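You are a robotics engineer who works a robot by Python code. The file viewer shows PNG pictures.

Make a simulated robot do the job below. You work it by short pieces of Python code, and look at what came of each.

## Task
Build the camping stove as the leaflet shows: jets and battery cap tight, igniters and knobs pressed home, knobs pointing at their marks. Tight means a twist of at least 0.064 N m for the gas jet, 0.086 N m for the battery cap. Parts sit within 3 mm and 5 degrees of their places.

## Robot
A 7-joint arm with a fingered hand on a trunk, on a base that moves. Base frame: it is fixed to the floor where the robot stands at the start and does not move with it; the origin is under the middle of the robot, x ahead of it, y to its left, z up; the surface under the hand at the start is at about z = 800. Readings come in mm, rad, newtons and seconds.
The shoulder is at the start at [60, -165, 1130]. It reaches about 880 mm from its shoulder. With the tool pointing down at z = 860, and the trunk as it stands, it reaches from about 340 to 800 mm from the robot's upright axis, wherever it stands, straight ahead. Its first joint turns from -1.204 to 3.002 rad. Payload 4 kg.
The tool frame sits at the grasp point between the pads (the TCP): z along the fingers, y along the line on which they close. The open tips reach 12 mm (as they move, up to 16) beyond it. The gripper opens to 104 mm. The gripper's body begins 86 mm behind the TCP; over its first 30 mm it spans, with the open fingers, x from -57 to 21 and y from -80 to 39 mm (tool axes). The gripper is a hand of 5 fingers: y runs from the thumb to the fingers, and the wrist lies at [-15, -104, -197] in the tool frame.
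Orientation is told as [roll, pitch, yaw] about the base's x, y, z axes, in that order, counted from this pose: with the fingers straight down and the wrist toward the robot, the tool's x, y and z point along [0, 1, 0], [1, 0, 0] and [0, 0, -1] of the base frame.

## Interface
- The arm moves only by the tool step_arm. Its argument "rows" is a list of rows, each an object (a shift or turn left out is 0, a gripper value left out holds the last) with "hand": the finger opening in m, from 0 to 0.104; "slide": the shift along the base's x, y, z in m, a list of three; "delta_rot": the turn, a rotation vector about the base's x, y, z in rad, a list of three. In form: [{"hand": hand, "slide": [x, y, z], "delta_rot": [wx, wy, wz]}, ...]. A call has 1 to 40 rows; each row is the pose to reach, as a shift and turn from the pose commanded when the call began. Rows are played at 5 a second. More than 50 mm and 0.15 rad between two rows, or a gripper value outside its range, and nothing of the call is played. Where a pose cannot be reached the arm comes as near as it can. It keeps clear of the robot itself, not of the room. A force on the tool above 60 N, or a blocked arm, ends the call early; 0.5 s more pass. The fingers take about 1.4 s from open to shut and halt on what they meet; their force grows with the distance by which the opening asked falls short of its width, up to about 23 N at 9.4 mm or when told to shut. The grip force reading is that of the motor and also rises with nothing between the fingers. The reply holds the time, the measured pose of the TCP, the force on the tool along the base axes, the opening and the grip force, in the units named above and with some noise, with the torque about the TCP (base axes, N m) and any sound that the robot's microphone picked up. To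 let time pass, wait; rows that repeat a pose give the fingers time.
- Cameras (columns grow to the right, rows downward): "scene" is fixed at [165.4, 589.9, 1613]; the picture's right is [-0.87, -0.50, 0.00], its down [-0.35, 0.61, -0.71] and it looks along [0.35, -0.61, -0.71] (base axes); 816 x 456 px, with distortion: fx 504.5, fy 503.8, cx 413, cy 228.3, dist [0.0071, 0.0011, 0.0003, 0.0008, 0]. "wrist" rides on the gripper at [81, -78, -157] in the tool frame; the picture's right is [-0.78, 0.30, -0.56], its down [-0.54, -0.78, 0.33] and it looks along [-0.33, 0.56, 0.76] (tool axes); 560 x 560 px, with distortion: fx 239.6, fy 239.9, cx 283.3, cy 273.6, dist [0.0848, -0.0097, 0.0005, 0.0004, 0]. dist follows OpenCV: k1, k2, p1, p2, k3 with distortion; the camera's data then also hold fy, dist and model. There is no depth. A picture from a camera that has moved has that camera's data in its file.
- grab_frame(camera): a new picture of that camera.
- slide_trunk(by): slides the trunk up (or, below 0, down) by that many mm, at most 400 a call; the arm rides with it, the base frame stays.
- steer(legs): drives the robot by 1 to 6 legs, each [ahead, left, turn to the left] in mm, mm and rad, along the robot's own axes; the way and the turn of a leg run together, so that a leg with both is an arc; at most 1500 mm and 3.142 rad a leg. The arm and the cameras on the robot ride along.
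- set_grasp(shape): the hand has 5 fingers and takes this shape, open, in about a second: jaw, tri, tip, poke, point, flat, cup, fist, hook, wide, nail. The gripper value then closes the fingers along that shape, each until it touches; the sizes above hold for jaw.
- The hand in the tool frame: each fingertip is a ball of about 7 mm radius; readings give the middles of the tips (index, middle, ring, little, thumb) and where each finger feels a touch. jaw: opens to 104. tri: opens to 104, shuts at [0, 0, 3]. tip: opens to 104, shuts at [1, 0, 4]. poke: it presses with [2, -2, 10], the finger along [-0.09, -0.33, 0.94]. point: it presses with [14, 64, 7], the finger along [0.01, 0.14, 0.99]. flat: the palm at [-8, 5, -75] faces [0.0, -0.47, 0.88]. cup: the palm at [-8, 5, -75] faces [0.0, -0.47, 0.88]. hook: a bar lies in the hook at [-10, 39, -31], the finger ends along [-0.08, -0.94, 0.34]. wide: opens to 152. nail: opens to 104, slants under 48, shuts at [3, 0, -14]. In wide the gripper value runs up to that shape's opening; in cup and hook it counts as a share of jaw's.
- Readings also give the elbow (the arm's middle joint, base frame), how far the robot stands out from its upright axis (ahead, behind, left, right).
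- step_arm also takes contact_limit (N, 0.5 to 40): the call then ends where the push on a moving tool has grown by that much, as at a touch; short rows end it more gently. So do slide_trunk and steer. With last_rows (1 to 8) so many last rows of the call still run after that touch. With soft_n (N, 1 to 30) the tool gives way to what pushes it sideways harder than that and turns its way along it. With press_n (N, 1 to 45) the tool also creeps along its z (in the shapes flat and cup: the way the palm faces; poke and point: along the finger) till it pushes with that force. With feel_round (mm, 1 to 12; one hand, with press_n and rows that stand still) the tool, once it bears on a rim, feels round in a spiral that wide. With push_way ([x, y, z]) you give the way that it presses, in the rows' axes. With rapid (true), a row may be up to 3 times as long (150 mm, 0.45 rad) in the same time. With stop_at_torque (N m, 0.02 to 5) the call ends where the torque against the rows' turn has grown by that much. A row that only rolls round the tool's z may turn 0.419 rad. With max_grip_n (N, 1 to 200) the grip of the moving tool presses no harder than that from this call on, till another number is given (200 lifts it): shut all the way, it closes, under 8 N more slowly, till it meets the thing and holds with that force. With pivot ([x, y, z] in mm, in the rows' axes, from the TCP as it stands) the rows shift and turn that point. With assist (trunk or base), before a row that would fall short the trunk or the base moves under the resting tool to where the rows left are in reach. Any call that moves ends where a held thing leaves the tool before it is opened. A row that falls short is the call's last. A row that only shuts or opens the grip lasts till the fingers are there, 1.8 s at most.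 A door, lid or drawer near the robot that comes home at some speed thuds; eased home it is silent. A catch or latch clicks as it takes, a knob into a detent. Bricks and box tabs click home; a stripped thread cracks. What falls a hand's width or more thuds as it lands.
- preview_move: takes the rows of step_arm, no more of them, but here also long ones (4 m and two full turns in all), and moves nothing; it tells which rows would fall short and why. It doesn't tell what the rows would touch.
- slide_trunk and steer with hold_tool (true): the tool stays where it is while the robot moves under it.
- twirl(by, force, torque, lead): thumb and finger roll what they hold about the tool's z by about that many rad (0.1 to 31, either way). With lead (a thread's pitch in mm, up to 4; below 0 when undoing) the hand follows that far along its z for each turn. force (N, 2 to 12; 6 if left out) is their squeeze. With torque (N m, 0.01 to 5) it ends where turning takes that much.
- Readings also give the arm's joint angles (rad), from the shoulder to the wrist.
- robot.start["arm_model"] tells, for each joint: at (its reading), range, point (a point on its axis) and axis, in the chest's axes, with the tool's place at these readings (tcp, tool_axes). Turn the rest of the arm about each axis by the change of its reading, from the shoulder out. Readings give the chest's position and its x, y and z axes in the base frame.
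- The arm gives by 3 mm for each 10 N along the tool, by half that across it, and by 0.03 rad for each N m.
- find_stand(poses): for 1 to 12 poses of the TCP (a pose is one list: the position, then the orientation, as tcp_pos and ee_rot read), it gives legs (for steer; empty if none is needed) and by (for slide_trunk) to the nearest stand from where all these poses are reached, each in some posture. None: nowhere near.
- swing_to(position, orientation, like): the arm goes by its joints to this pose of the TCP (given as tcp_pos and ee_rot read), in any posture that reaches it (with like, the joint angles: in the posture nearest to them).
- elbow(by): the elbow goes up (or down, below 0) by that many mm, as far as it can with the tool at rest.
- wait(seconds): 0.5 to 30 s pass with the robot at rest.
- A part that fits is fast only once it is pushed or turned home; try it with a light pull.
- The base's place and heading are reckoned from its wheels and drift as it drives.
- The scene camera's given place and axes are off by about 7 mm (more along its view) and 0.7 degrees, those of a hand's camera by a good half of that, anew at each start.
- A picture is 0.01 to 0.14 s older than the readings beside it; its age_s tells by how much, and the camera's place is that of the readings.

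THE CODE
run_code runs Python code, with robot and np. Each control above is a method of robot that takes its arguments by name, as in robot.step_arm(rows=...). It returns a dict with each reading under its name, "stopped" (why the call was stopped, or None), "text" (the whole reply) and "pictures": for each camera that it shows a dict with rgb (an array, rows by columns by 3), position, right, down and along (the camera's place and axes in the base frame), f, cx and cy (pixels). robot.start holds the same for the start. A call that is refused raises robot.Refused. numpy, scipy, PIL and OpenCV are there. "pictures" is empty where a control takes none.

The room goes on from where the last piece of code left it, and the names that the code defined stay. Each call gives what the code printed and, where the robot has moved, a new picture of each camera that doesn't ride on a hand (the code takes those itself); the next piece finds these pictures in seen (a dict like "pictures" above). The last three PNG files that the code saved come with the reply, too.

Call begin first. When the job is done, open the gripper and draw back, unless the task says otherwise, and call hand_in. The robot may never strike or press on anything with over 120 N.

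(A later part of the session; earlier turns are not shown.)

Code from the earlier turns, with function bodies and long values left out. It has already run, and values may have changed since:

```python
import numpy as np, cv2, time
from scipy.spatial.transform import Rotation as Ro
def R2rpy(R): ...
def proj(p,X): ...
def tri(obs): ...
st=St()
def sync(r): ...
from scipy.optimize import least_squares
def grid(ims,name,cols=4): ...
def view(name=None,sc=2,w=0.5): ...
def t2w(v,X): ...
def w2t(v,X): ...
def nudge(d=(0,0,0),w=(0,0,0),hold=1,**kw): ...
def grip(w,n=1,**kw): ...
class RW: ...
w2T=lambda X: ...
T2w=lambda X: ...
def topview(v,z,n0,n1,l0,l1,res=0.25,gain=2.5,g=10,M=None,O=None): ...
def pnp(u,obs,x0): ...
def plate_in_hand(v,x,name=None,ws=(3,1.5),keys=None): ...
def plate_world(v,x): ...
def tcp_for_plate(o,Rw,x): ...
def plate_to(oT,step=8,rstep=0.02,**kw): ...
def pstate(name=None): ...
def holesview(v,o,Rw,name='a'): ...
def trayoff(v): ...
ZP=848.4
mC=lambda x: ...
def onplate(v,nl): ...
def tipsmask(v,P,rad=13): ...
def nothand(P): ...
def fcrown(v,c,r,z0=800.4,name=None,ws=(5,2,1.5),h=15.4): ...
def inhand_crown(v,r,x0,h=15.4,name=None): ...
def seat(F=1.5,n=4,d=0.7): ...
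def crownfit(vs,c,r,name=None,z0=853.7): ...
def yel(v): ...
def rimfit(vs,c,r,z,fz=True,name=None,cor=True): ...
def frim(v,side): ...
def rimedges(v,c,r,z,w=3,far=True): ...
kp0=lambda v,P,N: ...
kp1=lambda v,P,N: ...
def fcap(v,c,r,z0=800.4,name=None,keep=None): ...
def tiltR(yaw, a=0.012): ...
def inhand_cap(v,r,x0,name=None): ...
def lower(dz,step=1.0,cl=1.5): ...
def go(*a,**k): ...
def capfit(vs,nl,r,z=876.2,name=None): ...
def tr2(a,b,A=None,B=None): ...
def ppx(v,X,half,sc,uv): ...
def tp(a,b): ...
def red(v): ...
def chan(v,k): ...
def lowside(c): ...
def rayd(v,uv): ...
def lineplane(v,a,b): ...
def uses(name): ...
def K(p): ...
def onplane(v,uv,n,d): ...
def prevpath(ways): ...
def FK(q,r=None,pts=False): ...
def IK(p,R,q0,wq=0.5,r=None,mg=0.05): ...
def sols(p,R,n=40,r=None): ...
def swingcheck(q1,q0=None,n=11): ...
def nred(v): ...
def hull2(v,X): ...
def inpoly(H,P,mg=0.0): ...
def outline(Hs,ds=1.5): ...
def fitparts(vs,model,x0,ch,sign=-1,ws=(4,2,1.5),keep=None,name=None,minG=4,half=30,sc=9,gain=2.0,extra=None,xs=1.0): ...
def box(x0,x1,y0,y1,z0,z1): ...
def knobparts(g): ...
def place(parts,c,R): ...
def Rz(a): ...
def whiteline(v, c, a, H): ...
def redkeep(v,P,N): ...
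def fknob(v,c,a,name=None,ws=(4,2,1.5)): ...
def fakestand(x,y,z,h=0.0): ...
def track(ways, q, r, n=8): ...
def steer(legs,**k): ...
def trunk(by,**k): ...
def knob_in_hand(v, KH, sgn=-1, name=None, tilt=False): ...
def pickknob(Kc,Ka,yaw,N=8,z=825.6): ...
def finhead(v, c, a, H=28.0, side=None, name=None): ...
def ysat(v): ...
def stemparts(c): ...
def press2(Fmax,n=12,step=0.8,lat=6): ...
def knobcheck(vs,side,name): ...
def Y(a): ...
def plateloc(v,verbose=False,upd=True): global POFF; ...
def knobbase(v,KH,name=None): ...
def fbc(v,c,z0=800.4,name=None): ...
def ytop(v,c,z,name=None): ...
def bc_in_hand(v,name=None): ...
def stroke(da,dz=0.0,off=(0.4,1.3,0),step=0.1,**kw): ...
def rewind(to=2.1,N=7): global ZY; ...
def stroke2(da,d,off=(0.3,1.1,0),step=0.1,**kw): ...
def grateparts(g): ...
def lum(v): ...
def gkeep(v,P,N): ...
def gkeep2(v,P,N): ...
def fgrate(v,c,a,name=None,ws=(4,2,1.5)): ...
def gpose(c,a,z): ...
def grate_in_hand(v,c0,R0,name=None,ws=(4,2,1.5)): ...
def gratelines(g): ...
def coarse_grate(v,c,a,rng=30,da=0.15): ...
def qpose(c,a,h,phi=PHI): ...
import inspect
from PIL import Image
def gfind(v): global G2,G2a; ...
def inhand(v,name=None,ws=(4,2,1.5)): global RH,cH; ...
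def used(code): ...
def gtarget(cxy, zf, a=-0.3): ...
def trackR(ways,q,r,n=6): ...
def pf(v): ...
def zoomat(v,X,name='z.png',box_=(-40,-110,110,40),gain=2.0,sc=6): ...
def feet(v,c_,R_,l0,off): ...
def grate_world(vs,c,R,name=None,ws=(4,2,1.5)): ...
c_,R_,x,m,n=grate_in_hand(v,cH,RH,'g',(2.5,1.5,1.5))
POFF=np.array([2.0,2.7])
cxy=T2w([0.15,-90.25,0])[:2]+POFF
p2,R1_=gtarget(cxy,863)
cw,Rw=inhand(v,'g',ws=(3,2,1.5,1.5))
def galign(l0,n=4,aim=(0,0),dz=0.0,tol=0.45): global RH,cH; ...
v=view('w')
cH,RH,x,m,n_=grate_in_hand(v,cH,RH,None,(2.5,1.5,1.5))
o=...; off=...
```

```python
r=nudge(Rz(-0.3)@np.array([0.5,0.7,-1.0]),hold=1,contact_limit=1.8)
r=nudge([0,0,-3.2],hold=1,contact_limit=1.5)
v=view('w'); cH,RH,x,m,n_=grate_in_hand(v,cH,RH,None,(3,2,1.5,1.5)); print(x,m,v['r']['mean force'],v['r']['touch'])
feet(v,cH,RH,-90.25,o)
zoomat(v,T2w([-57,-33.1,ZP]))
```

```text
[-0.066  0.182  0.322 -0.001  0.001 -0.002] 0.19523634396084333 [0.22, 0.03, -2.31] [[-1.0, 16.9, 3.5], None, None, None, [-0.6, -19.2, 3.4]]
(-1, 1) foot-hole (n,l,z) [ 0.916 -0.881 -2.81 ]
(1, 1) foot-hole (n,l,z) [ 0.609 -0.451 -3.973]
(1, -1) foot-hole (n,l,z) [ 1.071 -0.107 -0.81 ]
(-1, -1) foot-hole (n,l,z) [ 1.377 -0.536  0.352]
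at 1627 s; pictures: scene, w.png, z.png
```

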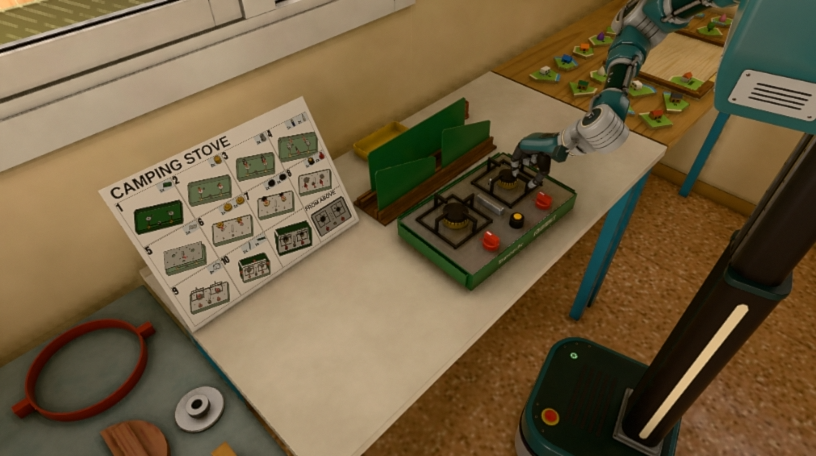

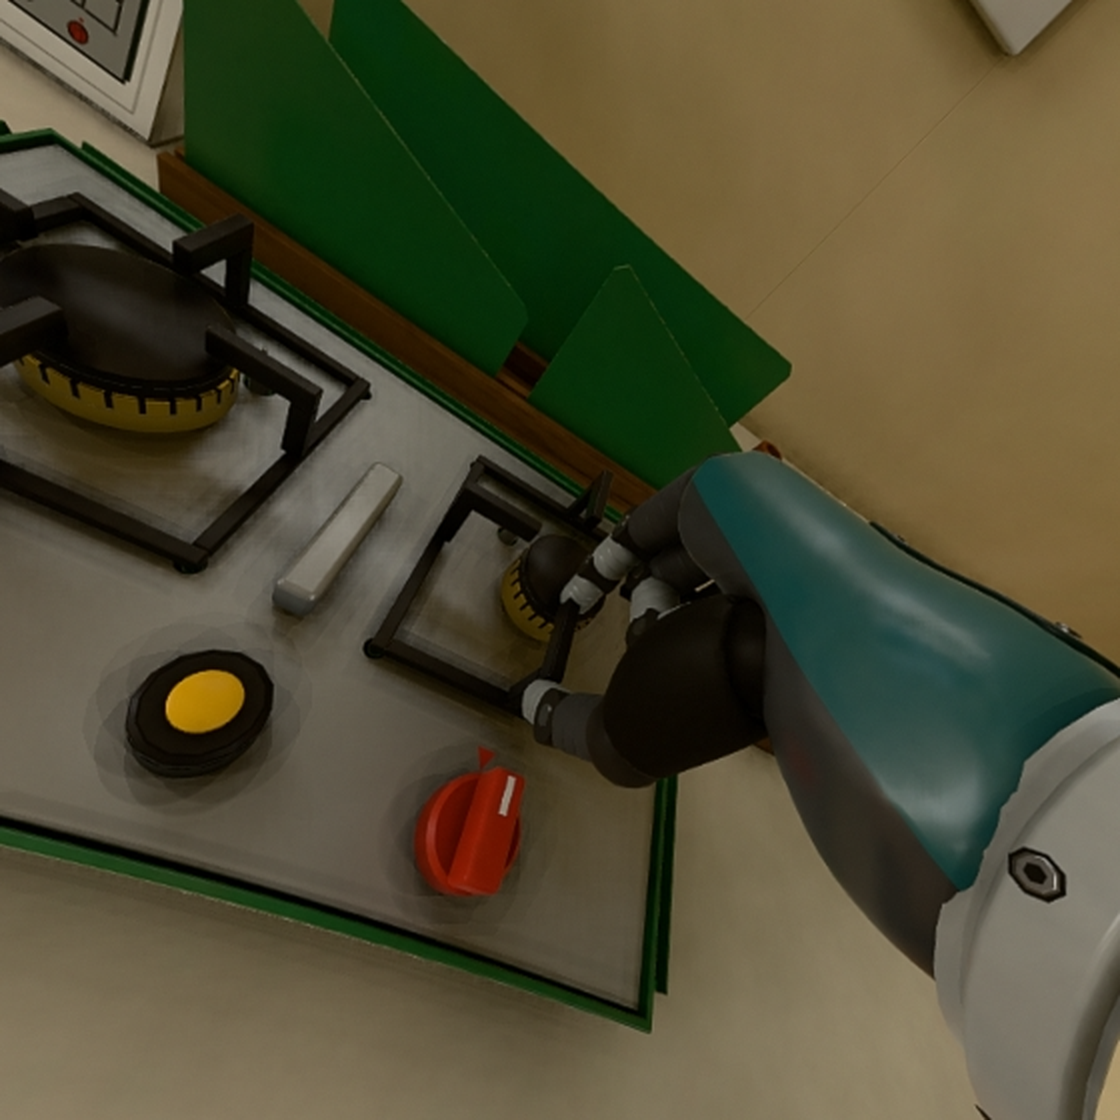

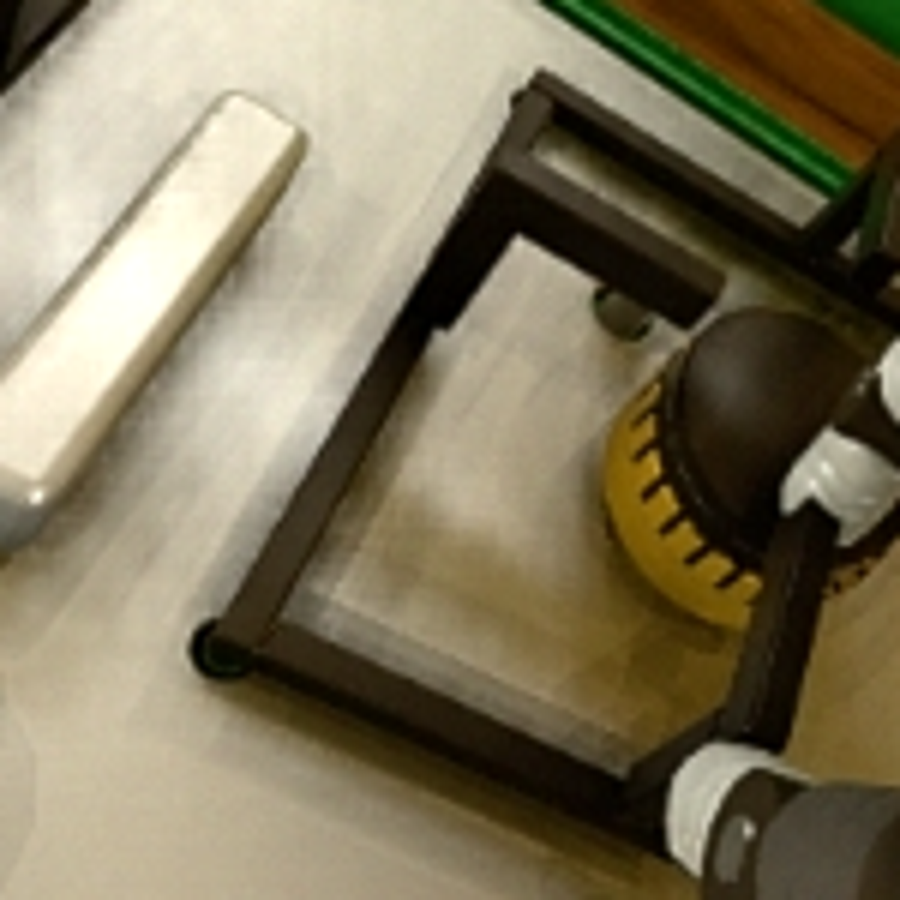

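```python
r=nudge(Rz(-0.3)@np.array([-0.8,0.2,-0.5]),hold=1,contact_limit=1.8)
r=nudge([0,0,-2.6],hold=1,contact_limit=1.5)
v=view('w'); cH,RH,x,m,n_=grate_in_hand(v,cH,RH,None,(3,2,1.5,1.5)); print(x,m,v['r']['mean force'],v['r']['touch'],v['p'])
feet(v,cH,RH,-90.25,o)
```

```text
[ 0.675  0.197  0.059 -0.002  0.02   0.004] 0.1949582010201114 [-0.39, 0.46, -2.4] [[-1.0, 17.1, 5.0], None, None, None, [-0.8, -19.3, 4.0]] [ 379.974 -298.16   891.001]
(-1, 1) foot-hole (n,l,z) [-0.634  0.596 -3.699]
(1, 1) foot-hole (n,l,z) [-0.939  0.89  -4.712]
(1, -1) foot-hole (n,l,z) [-0.638  1.193 -3.861]
(-1, -1) foot-hole (n,l,z) [-0.333  0.899 -2.847]
at 1628 s; pictures: scene, w.png
```

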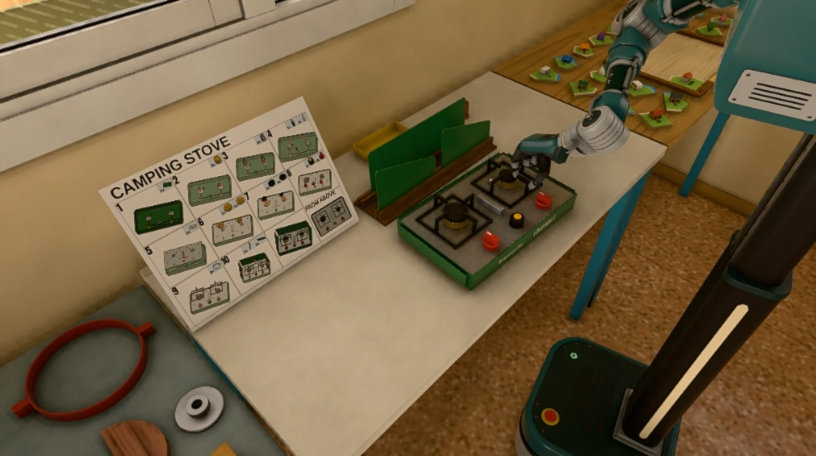

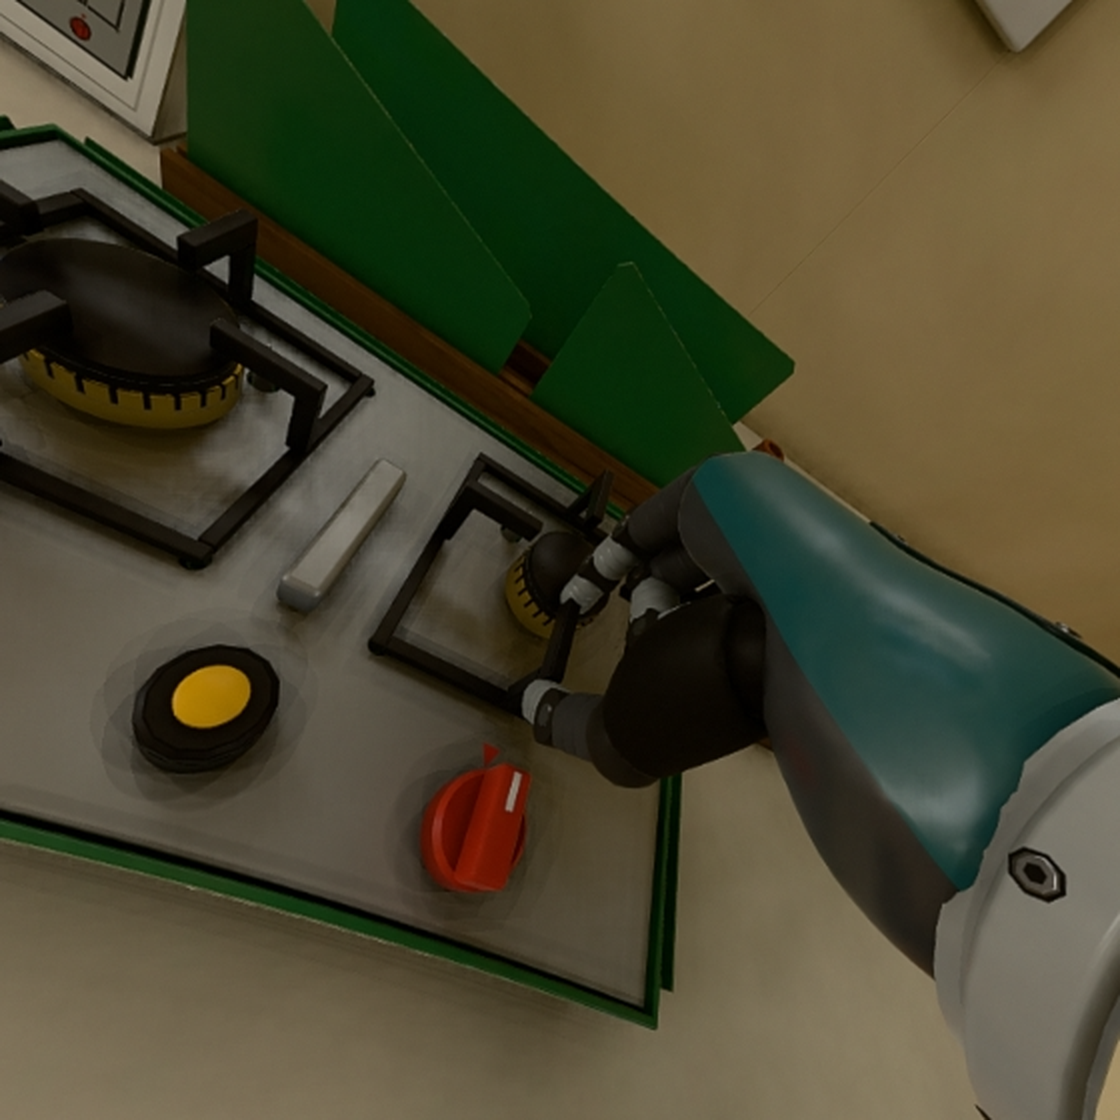

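```python
cw0=t2w(v,cH)[0]; Rw0=v['Rt']@RH
grip(39,3)
v=view(); print(v['r']['mean force'],v['r'].get('touch'))
sync(st.last)
r=go(st.p+[0,0,4],step=2,contact_limit=3)
grip(46,1)
r=go(st.p+[0,0,26],step=4,contact_limit=3)
go(st.p+[0,0,25],Y(-0.3),step=8)
go(T2w([0,-170,945]),Y(-0.3),step=15)
va=view('wa')
cR,RR,m,n=grate_world([va],cw0-[0,0,1],Rw0,'g'); print(cR,Ro.from_matrix(RR).as_euler('ZYX'),m,n)
feet(va,w2t(va,cR),va['Rt'].T@RR,-90.25,o)
```

```text
t=1630.3 pos=[380.7, -298.4, 890.4] rot=[0.063, -0.14, -0.298] F=[-0.5, -0.1, -0.3] T=[0.01, 0.0, -0.05] w=37.4 gf=0.1 stop=None mean force: [-0.02, -0.09, -0.53] | joints allow a turn about the tool's z of: [1.047, -2.094]
[-0.11, -0.47, -0.1] None
t=1631.6 pos=[380.8, -298.5, 895.4] rot=[0.065, -0.139, -0.298] F=[0.2, 0.3, 0.0] T=[-0.01, 0.03, 0.0] w=37.4 gf=0.1 stop=None joints allow a turn about the tool's z of: [0.698, -6.283]
t=1632.4 pos=[380.8, -298.5, 895.4] rot=[0.064, -0.14, -0.297] F=[0.5, 0.2, -0.4] T=[0.0, -0.02, 0.01] w=42.5 gf=0.0 stop=None mean force: [0.27, -0.08, 0.0] | joints allow a turn about the tool's z of: [0.698, -6.283]
t=1634.2 pos=[380.7, -298.0, 920.5] rot=[0.064, -0.14, -0.297] F=[0.1, 0.4, -0.7] T=[0.03, -0.03, -0.02] w=42.5 gf=0.0 stop=None joints allow a turn about the tool's z of: [0.524, -1.92]
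t=1635.4 pos=[380.1, -298.3, 946.7] rot=[0.006, -0.004, -0.293] F=[-0.2, -0.6, 0.1] T=[-0.01, 0.0, -0.01] w=42.5 gf=0.1 stop=None joints allow a turn about the tool's z of: [1.047, -1.745]
t=1637.2 pos=[394.0, -389.0, 946.0] rot=[0.008, -0.004, -0.294] F=[-0.2, -0.6, -0.2] T=[0.01, -0.02, 0.02] w=42.5 gf=0.1 stop=None joints allow a turn about the tool's z of: [1.222, -1.396]
[ 421.515 -309.578  842.41 ] [-0.301  0.    -0.001] 0.11237673546246874 462
(-1, 1) foot-hole (n,l,z) [ 1.379  1.86  -6.024]
(1, 1) foot-hole (n,l,z) [ 1.079  1.713 -6.051]
(1, -1) foot-hole (n,l,z) [ 0.932  2.014 -5.957]
(-1, -1) foot-hole (n,l,z) [ 1.233  2.16  -5.929]
at 1638 s; pictures: scene, wa.png, g.png
```

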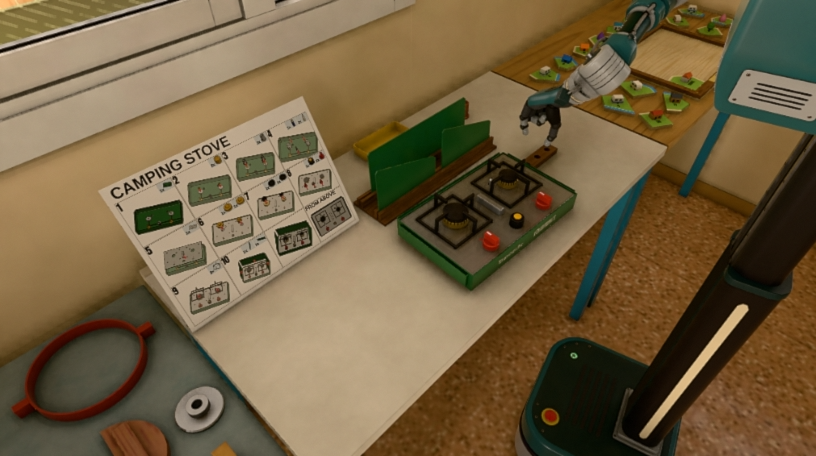

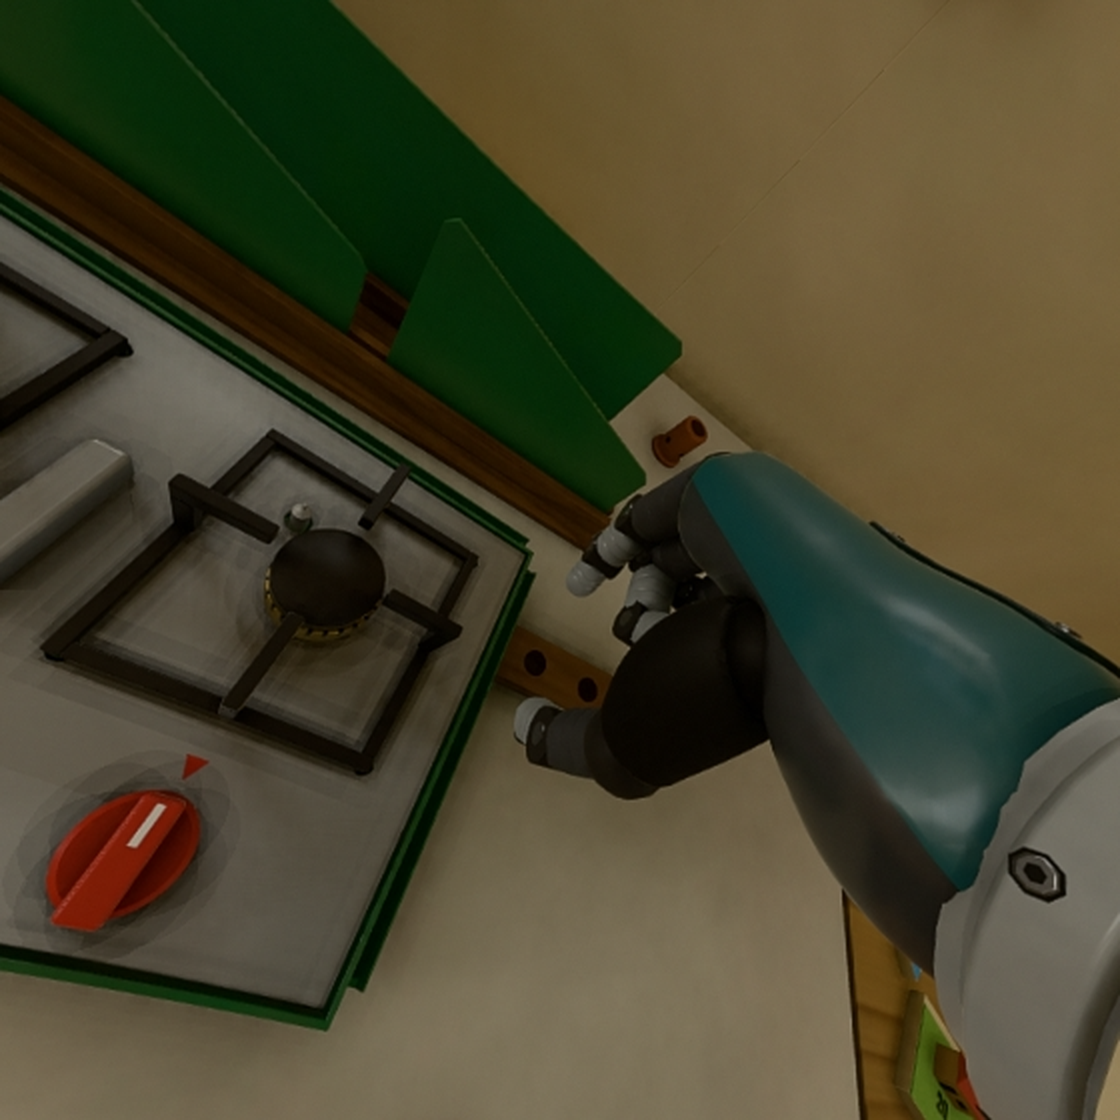

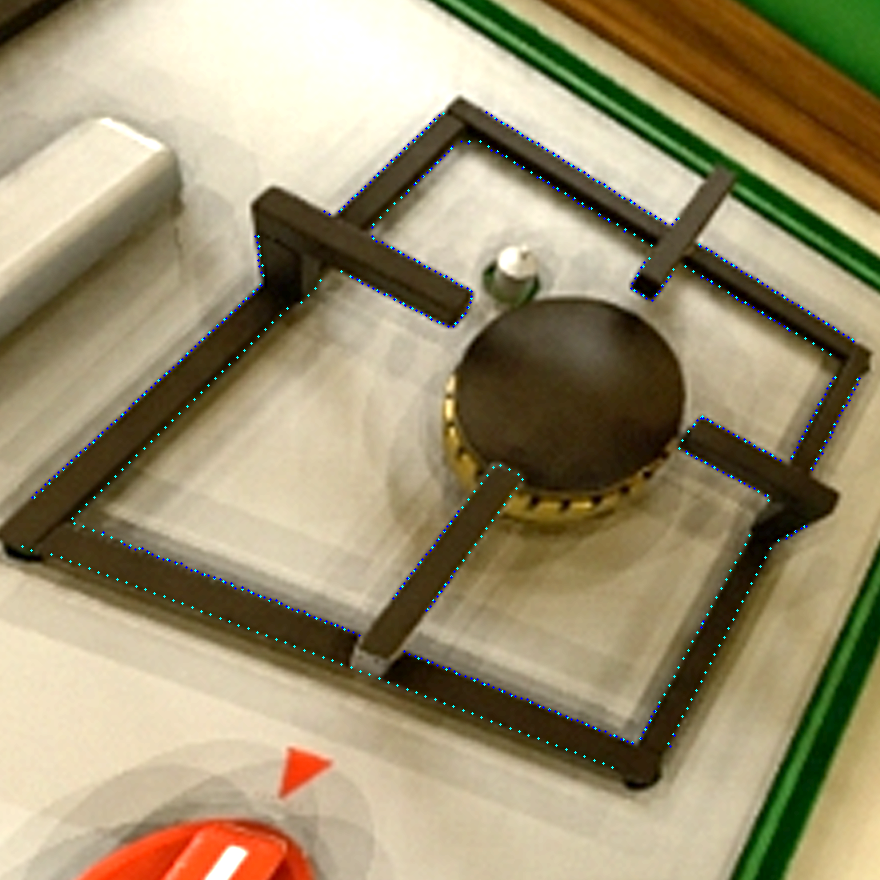

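```python
go(T2w([0,-261,935]),Y(-0.3),step=20)
s1=view('s1')
go(T2w([110,-261,965]),Y(-0.3),step=20)
s2=view('s2')
```

```text
t=1639.1 pos=[365.8, -476.5, 934.9] rot=[0.008, -0.004, -0.294] F=[-0.2, -0.9, -0.5] T=[0.04, 0.02, 0.03] w=42.5 gf=0.1 stop=None joints allow a turn about the tool's z of: [1.396, -1.047]
t=1641.4 pos=[472.5, -509.5, 965.1] rot=[0.006, -0.004, -0.294] F=[0.3, -0.1, -0.2] T=[-0.01, 0.0, 0.01] w=42.5 gf=0.0 stop=None joints allow a turn about the tool's z of: [1.745, -0.698]
at 1642 s; pictures: scene, s1.png, s2.png
```

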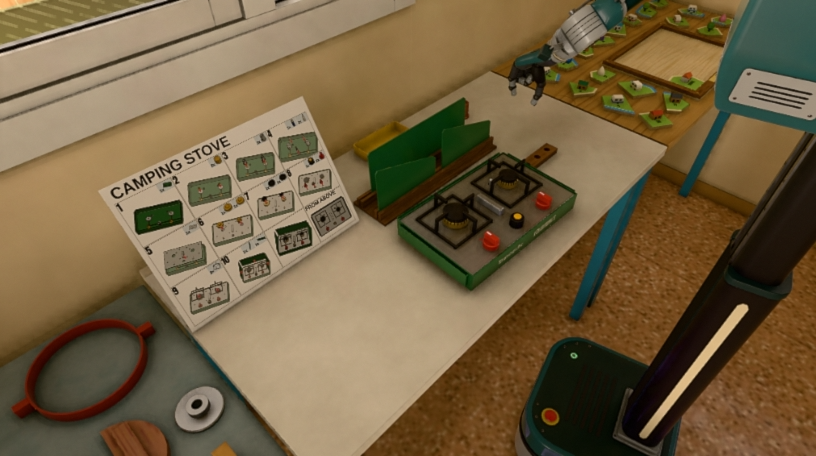

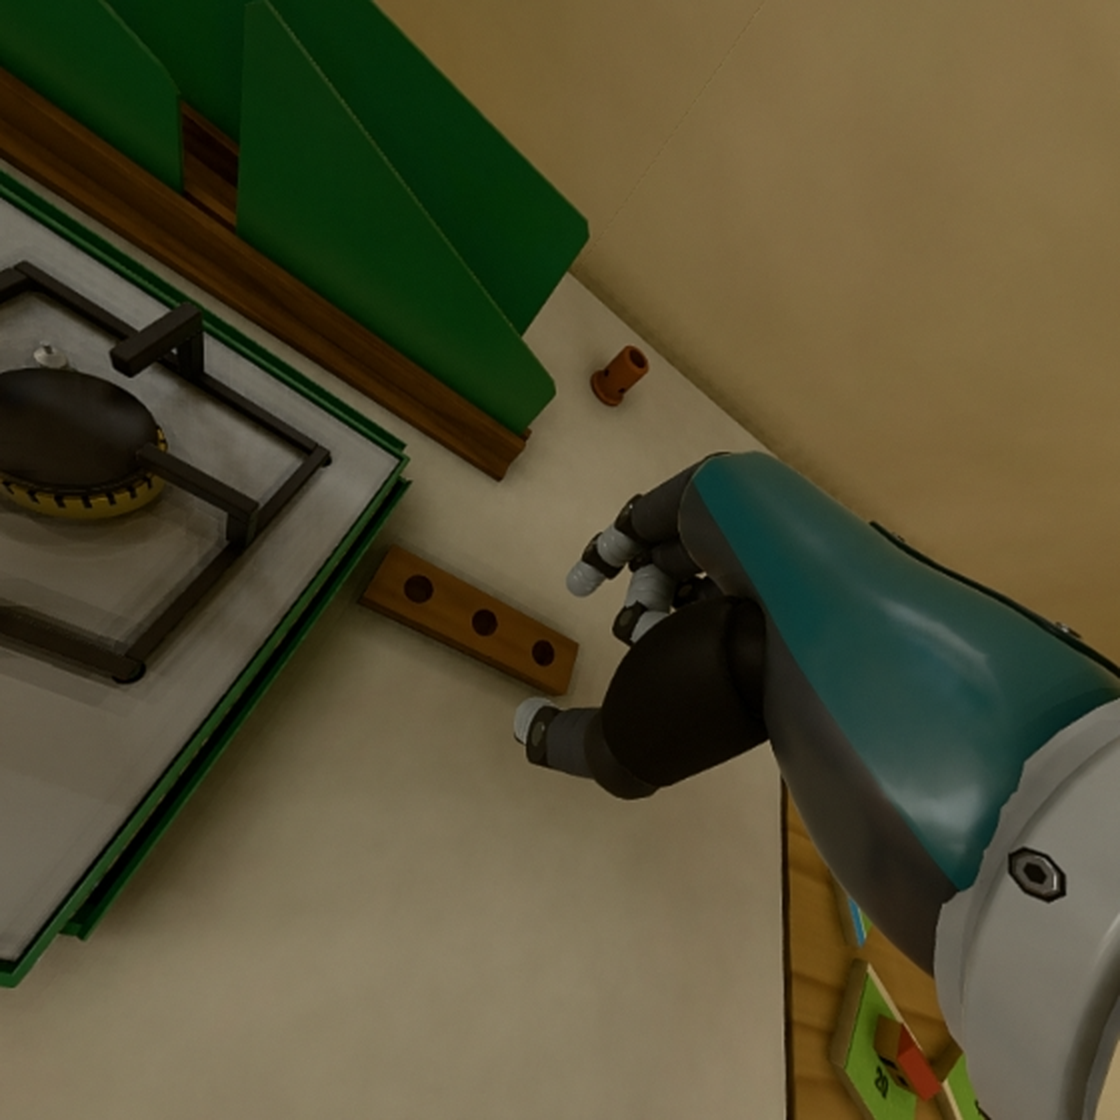

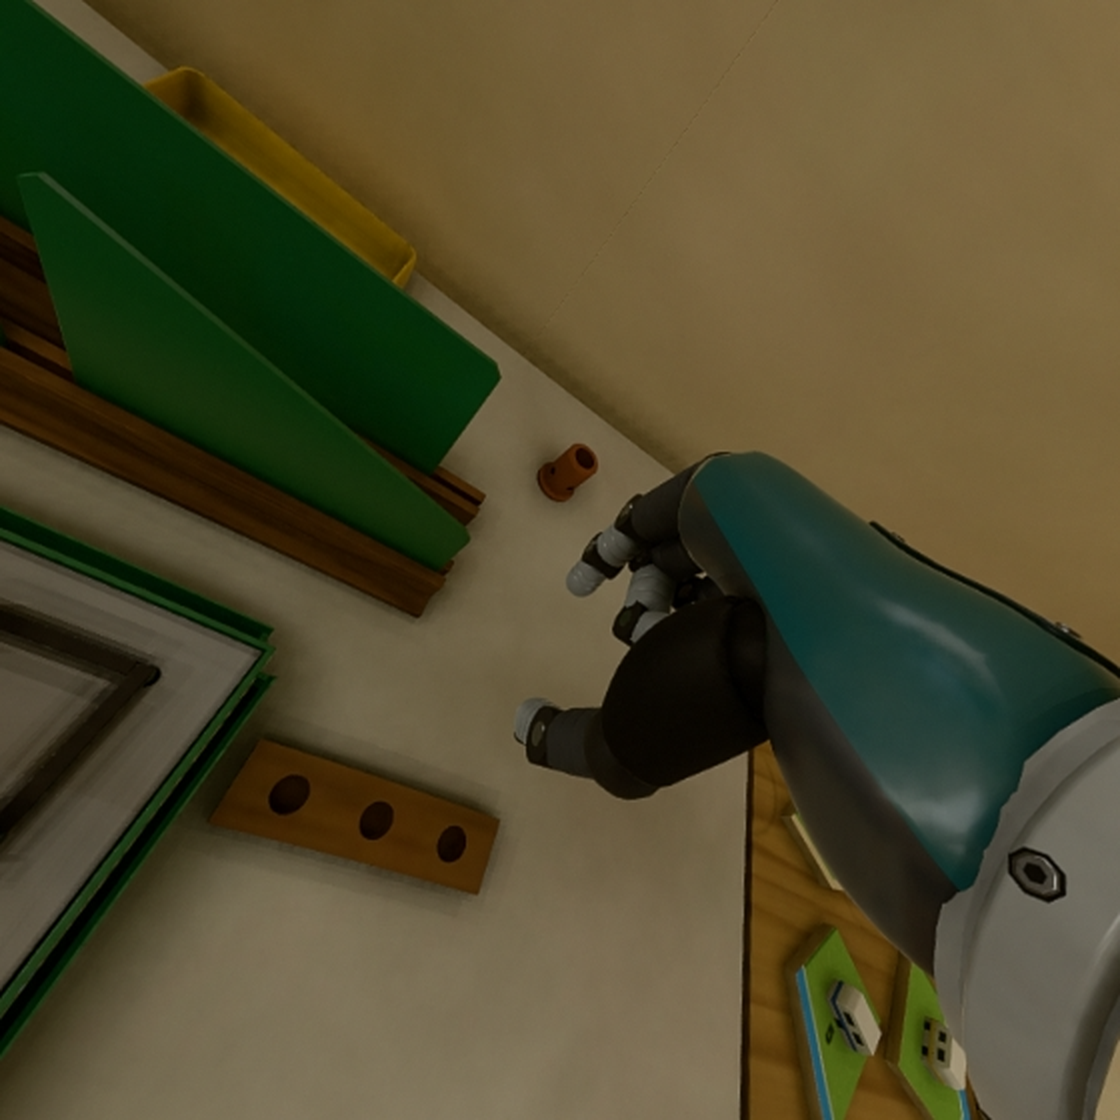

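```python
def big(v,cx,cy,h,sc,gain=3.5):
    a=np.clip(255*(v['rgb']/255.*gain)**0.8,0,255).astype(np.uint8)
    return np.array(Image.fromarray(a).crop((cx-h,cy-h,cx+h,cy+h)).resize((2*h*sc,2*h*sc),Image.BICUBIC))
grid([big(s1,45,460,40,8),big(s1,195,240,40,8),big(s2,125,335,40,8),big(s2,225,270,40,8)],'z',2)
a=topview(s1,853.5,-140,100,-200,-160,0.2,3.5); b=topview(s2,853.5,-140,100,-200,-160,0.2,3.5)
Image.fromarray(np.hstack([a,b])).save('t.png')
```

```text
at 1642 s; pictures: z.png, t.png
```

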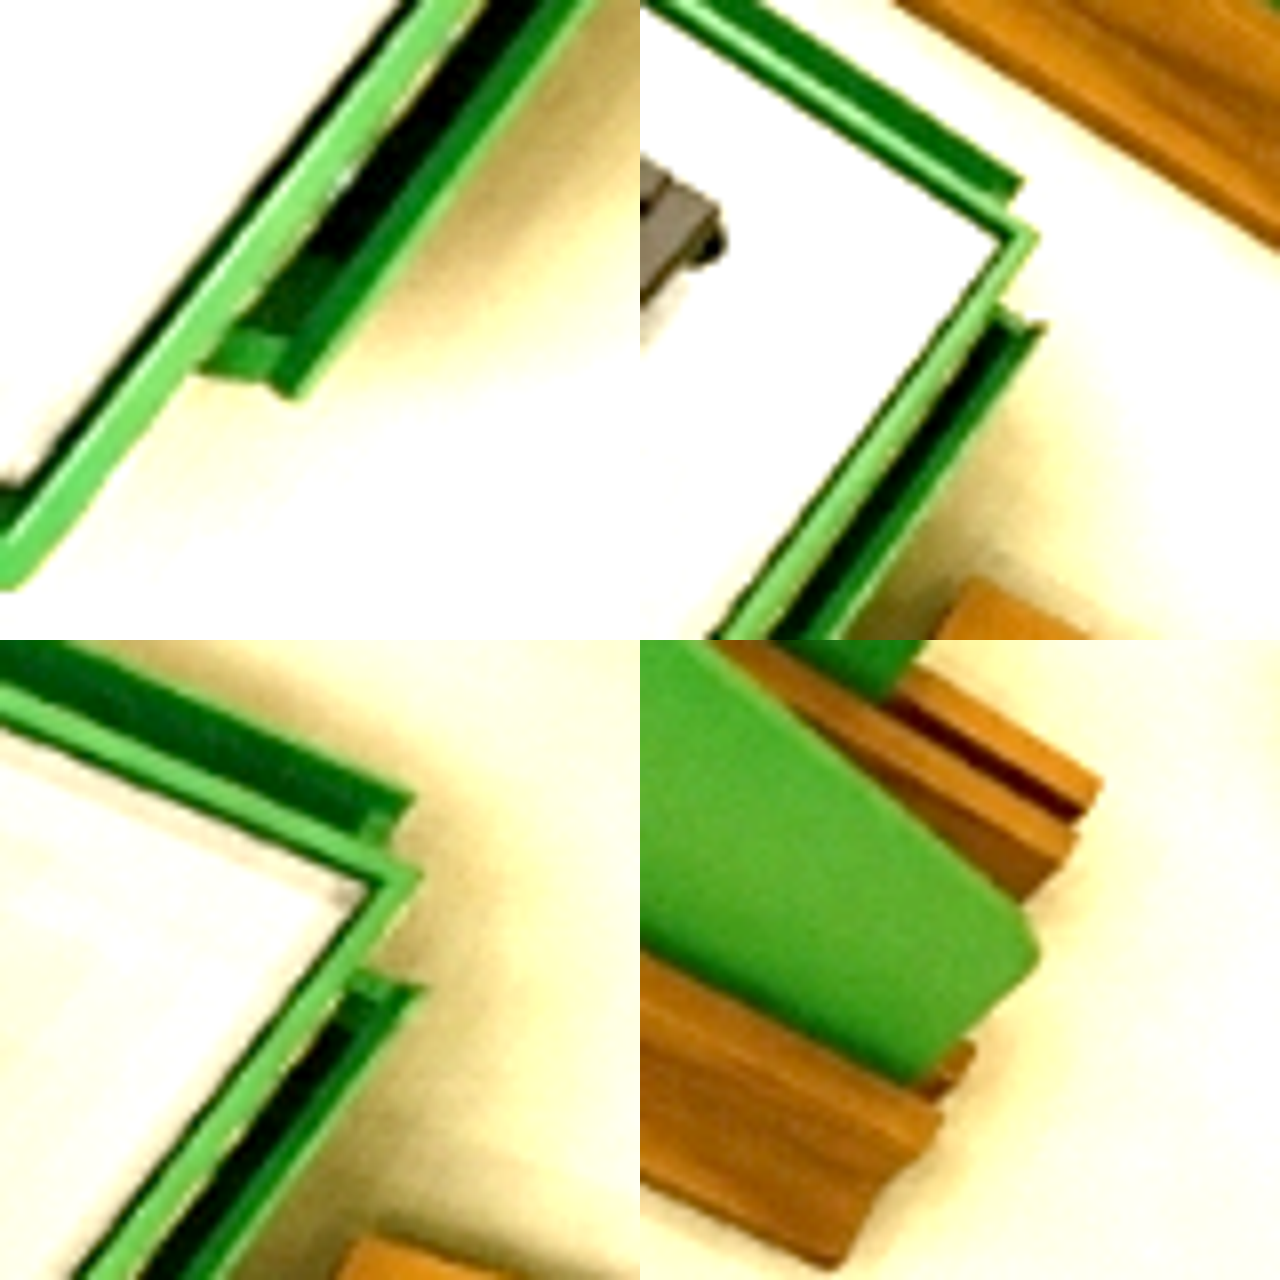

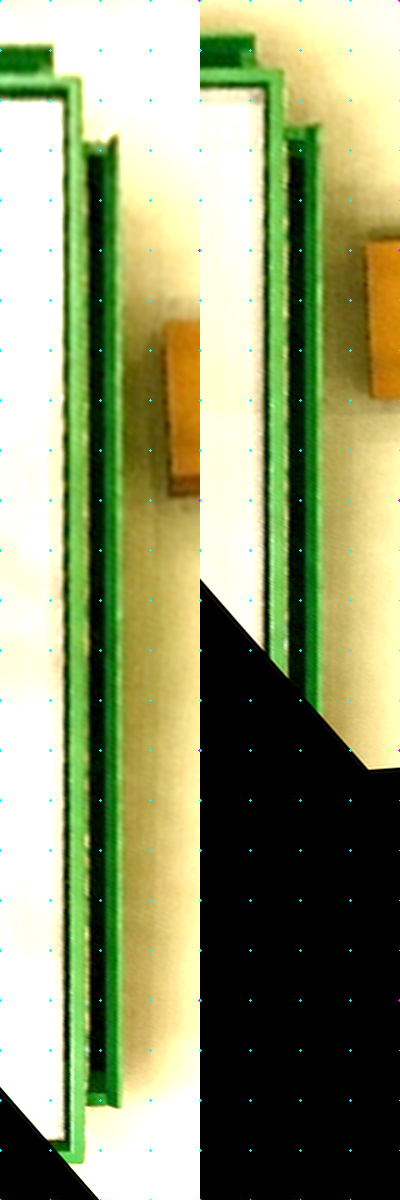

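```python
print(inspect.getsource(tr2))
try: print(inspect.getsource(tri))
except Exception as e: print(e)
def trin(obs):
    # obs: list of (view, px in 1x pixel-centre coords)
    def f(X): return np.concatenate([proj(v_,X)[0]-np.array(u) for v_,u in obs])
    s=least_squares(f,T2w([100,-100,880])); return w2T(s.x).round(1),np.abs(s.fun).max().round(2)
H2=lambda x,y:(x/2-0.25,y/2-0.25)
print('tall L',trin([(s2,H2(20,176)),(va,H2(443,222)),(s1,H2(247,4))]))
print('tall R',trin([(s2,H2(42,173)),(va,H2(461,219))]))
print('low top',trin([(s2,H2(463,524)),(va,H2(643,468)),(s1,H2(553,378))]))
print('low end',trin([(s2,H2(469,540)),(va,H2(645,483)),(s1,H2(555,395))]))
print('back top',trin([(s2,H2(497,364)),(va,H2(680,341)),(s1,H2(587,221))]))
print('back end',trin([(s2,H2(500,378)),(va,H2(682,355)),(s1,H2(588,238))]))
C1=lambda x,y:(155+(x-640)/8-0.5,200+y/8-0.5); C2=lambda x,y:(85+x/8-0.5,295+(y-640)/8-0.5)
print('lip corner',trin([(s1,C1(1047,325)),(s2,C2(428,988))]))
print('rim corner',trin([(s1,C1(1040,235)),(s2,C2(424,876))]))
print('back lip corner',trin([(s1,C1(1026,182)),(s2,C2(416,797))]))
print('stop top/wall outer',trin([(s1,C1(998,303)),(s2,C2(362,969))]))
print('stop top/lip outer',trin([(s1,C1(1026,322)),(s2,C2(392,984))]))
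print('stop top/lip inner',trin([(s1,C1(1016,335)),(s2,C2(378,1003))]))
```

```text
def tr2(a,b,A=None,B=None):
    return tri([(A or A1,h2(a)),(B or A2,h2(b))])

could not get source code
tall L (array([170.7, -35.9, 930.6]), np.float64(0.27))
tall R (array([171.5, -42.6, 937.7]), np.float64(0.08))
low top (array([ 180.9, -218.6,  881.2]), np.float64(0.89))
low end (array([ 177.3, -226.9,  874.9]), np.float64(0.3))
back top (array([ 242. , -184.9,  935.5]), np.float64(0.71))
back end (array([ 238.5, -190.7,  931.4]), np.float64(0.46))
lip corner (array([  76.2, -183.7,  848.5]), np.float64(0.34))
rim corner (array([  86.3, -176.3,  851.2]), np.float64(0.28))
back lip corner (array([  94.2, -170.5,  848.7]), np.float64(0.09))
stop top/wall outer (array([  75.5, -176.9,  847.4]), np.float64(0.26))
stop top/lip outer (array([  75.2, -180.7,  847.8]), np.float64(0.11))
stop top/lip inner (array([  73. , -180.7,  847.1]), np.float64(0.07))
at 1642 s; pictures: none, as the robot has not moved
```

```python
ways=[(T2w([170,-240,990]),Y(-0.3)),(T2w([250,-200,985]),Y(-0.3)),(T2w([250,-20,985]),Y(-0.3)),(T2w([130,20,985]),Y(-0.3))]
t_=prevpath(ways); assert 'every row' in t_
go(*ways[0],step=25); go(*ways[1],step=25); s3=view('s3')
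go(*ways[2],step=25); s4=view('s4')
go(*ways[3],step=25); s5=view('s5')
```

```text
every row is in reach
t=1643.1 pos=[535.9, -507.0, 989.7] rot=[0.006, -0.004, -0.294] F=[0.2, 0.2, 0.3] T=[0.01, 0.01, -0.02] w=42.5 gf=0.0 stop=None joints allow a turn about the tool's z of: [2.094, -0.698]
t=1644.3 pos=[622.2, -492.4, 985.2] rot=[0.005, -0.002, -0.294] F=[0.6, 0.6, 0.4] T=[0.0, -0.01, 0.01] w=42.5 gf=0.1 stop=None joints allow a turn about the tool's z of: [2.269, -0.698]
t=1646.8 pos=[675.7, -320.4, 986.0] rot=[0.006, -0.003, -0.293] F=[0.4, -0.2, 0.6] T=[-0.02, -0.02, -0.01] w=42.5 gf=0.1 stop=None joints allow a turn about the tool's z of: [1.222, -0.873]
t=1648.9 pos=[576.1, -246.3, 984.2] rot=[0.002, -0.001, -0.296] F=[-0.7, -0.9, 0.3] T=[0.0, -0.06, 0.01] w=42.5 gf=0.1 stop=None joints allow a turn about the tool's z of: [2.269, -1.222]
at 1649 s; pictures: scene, s3.png, s4.png, s5.png
```

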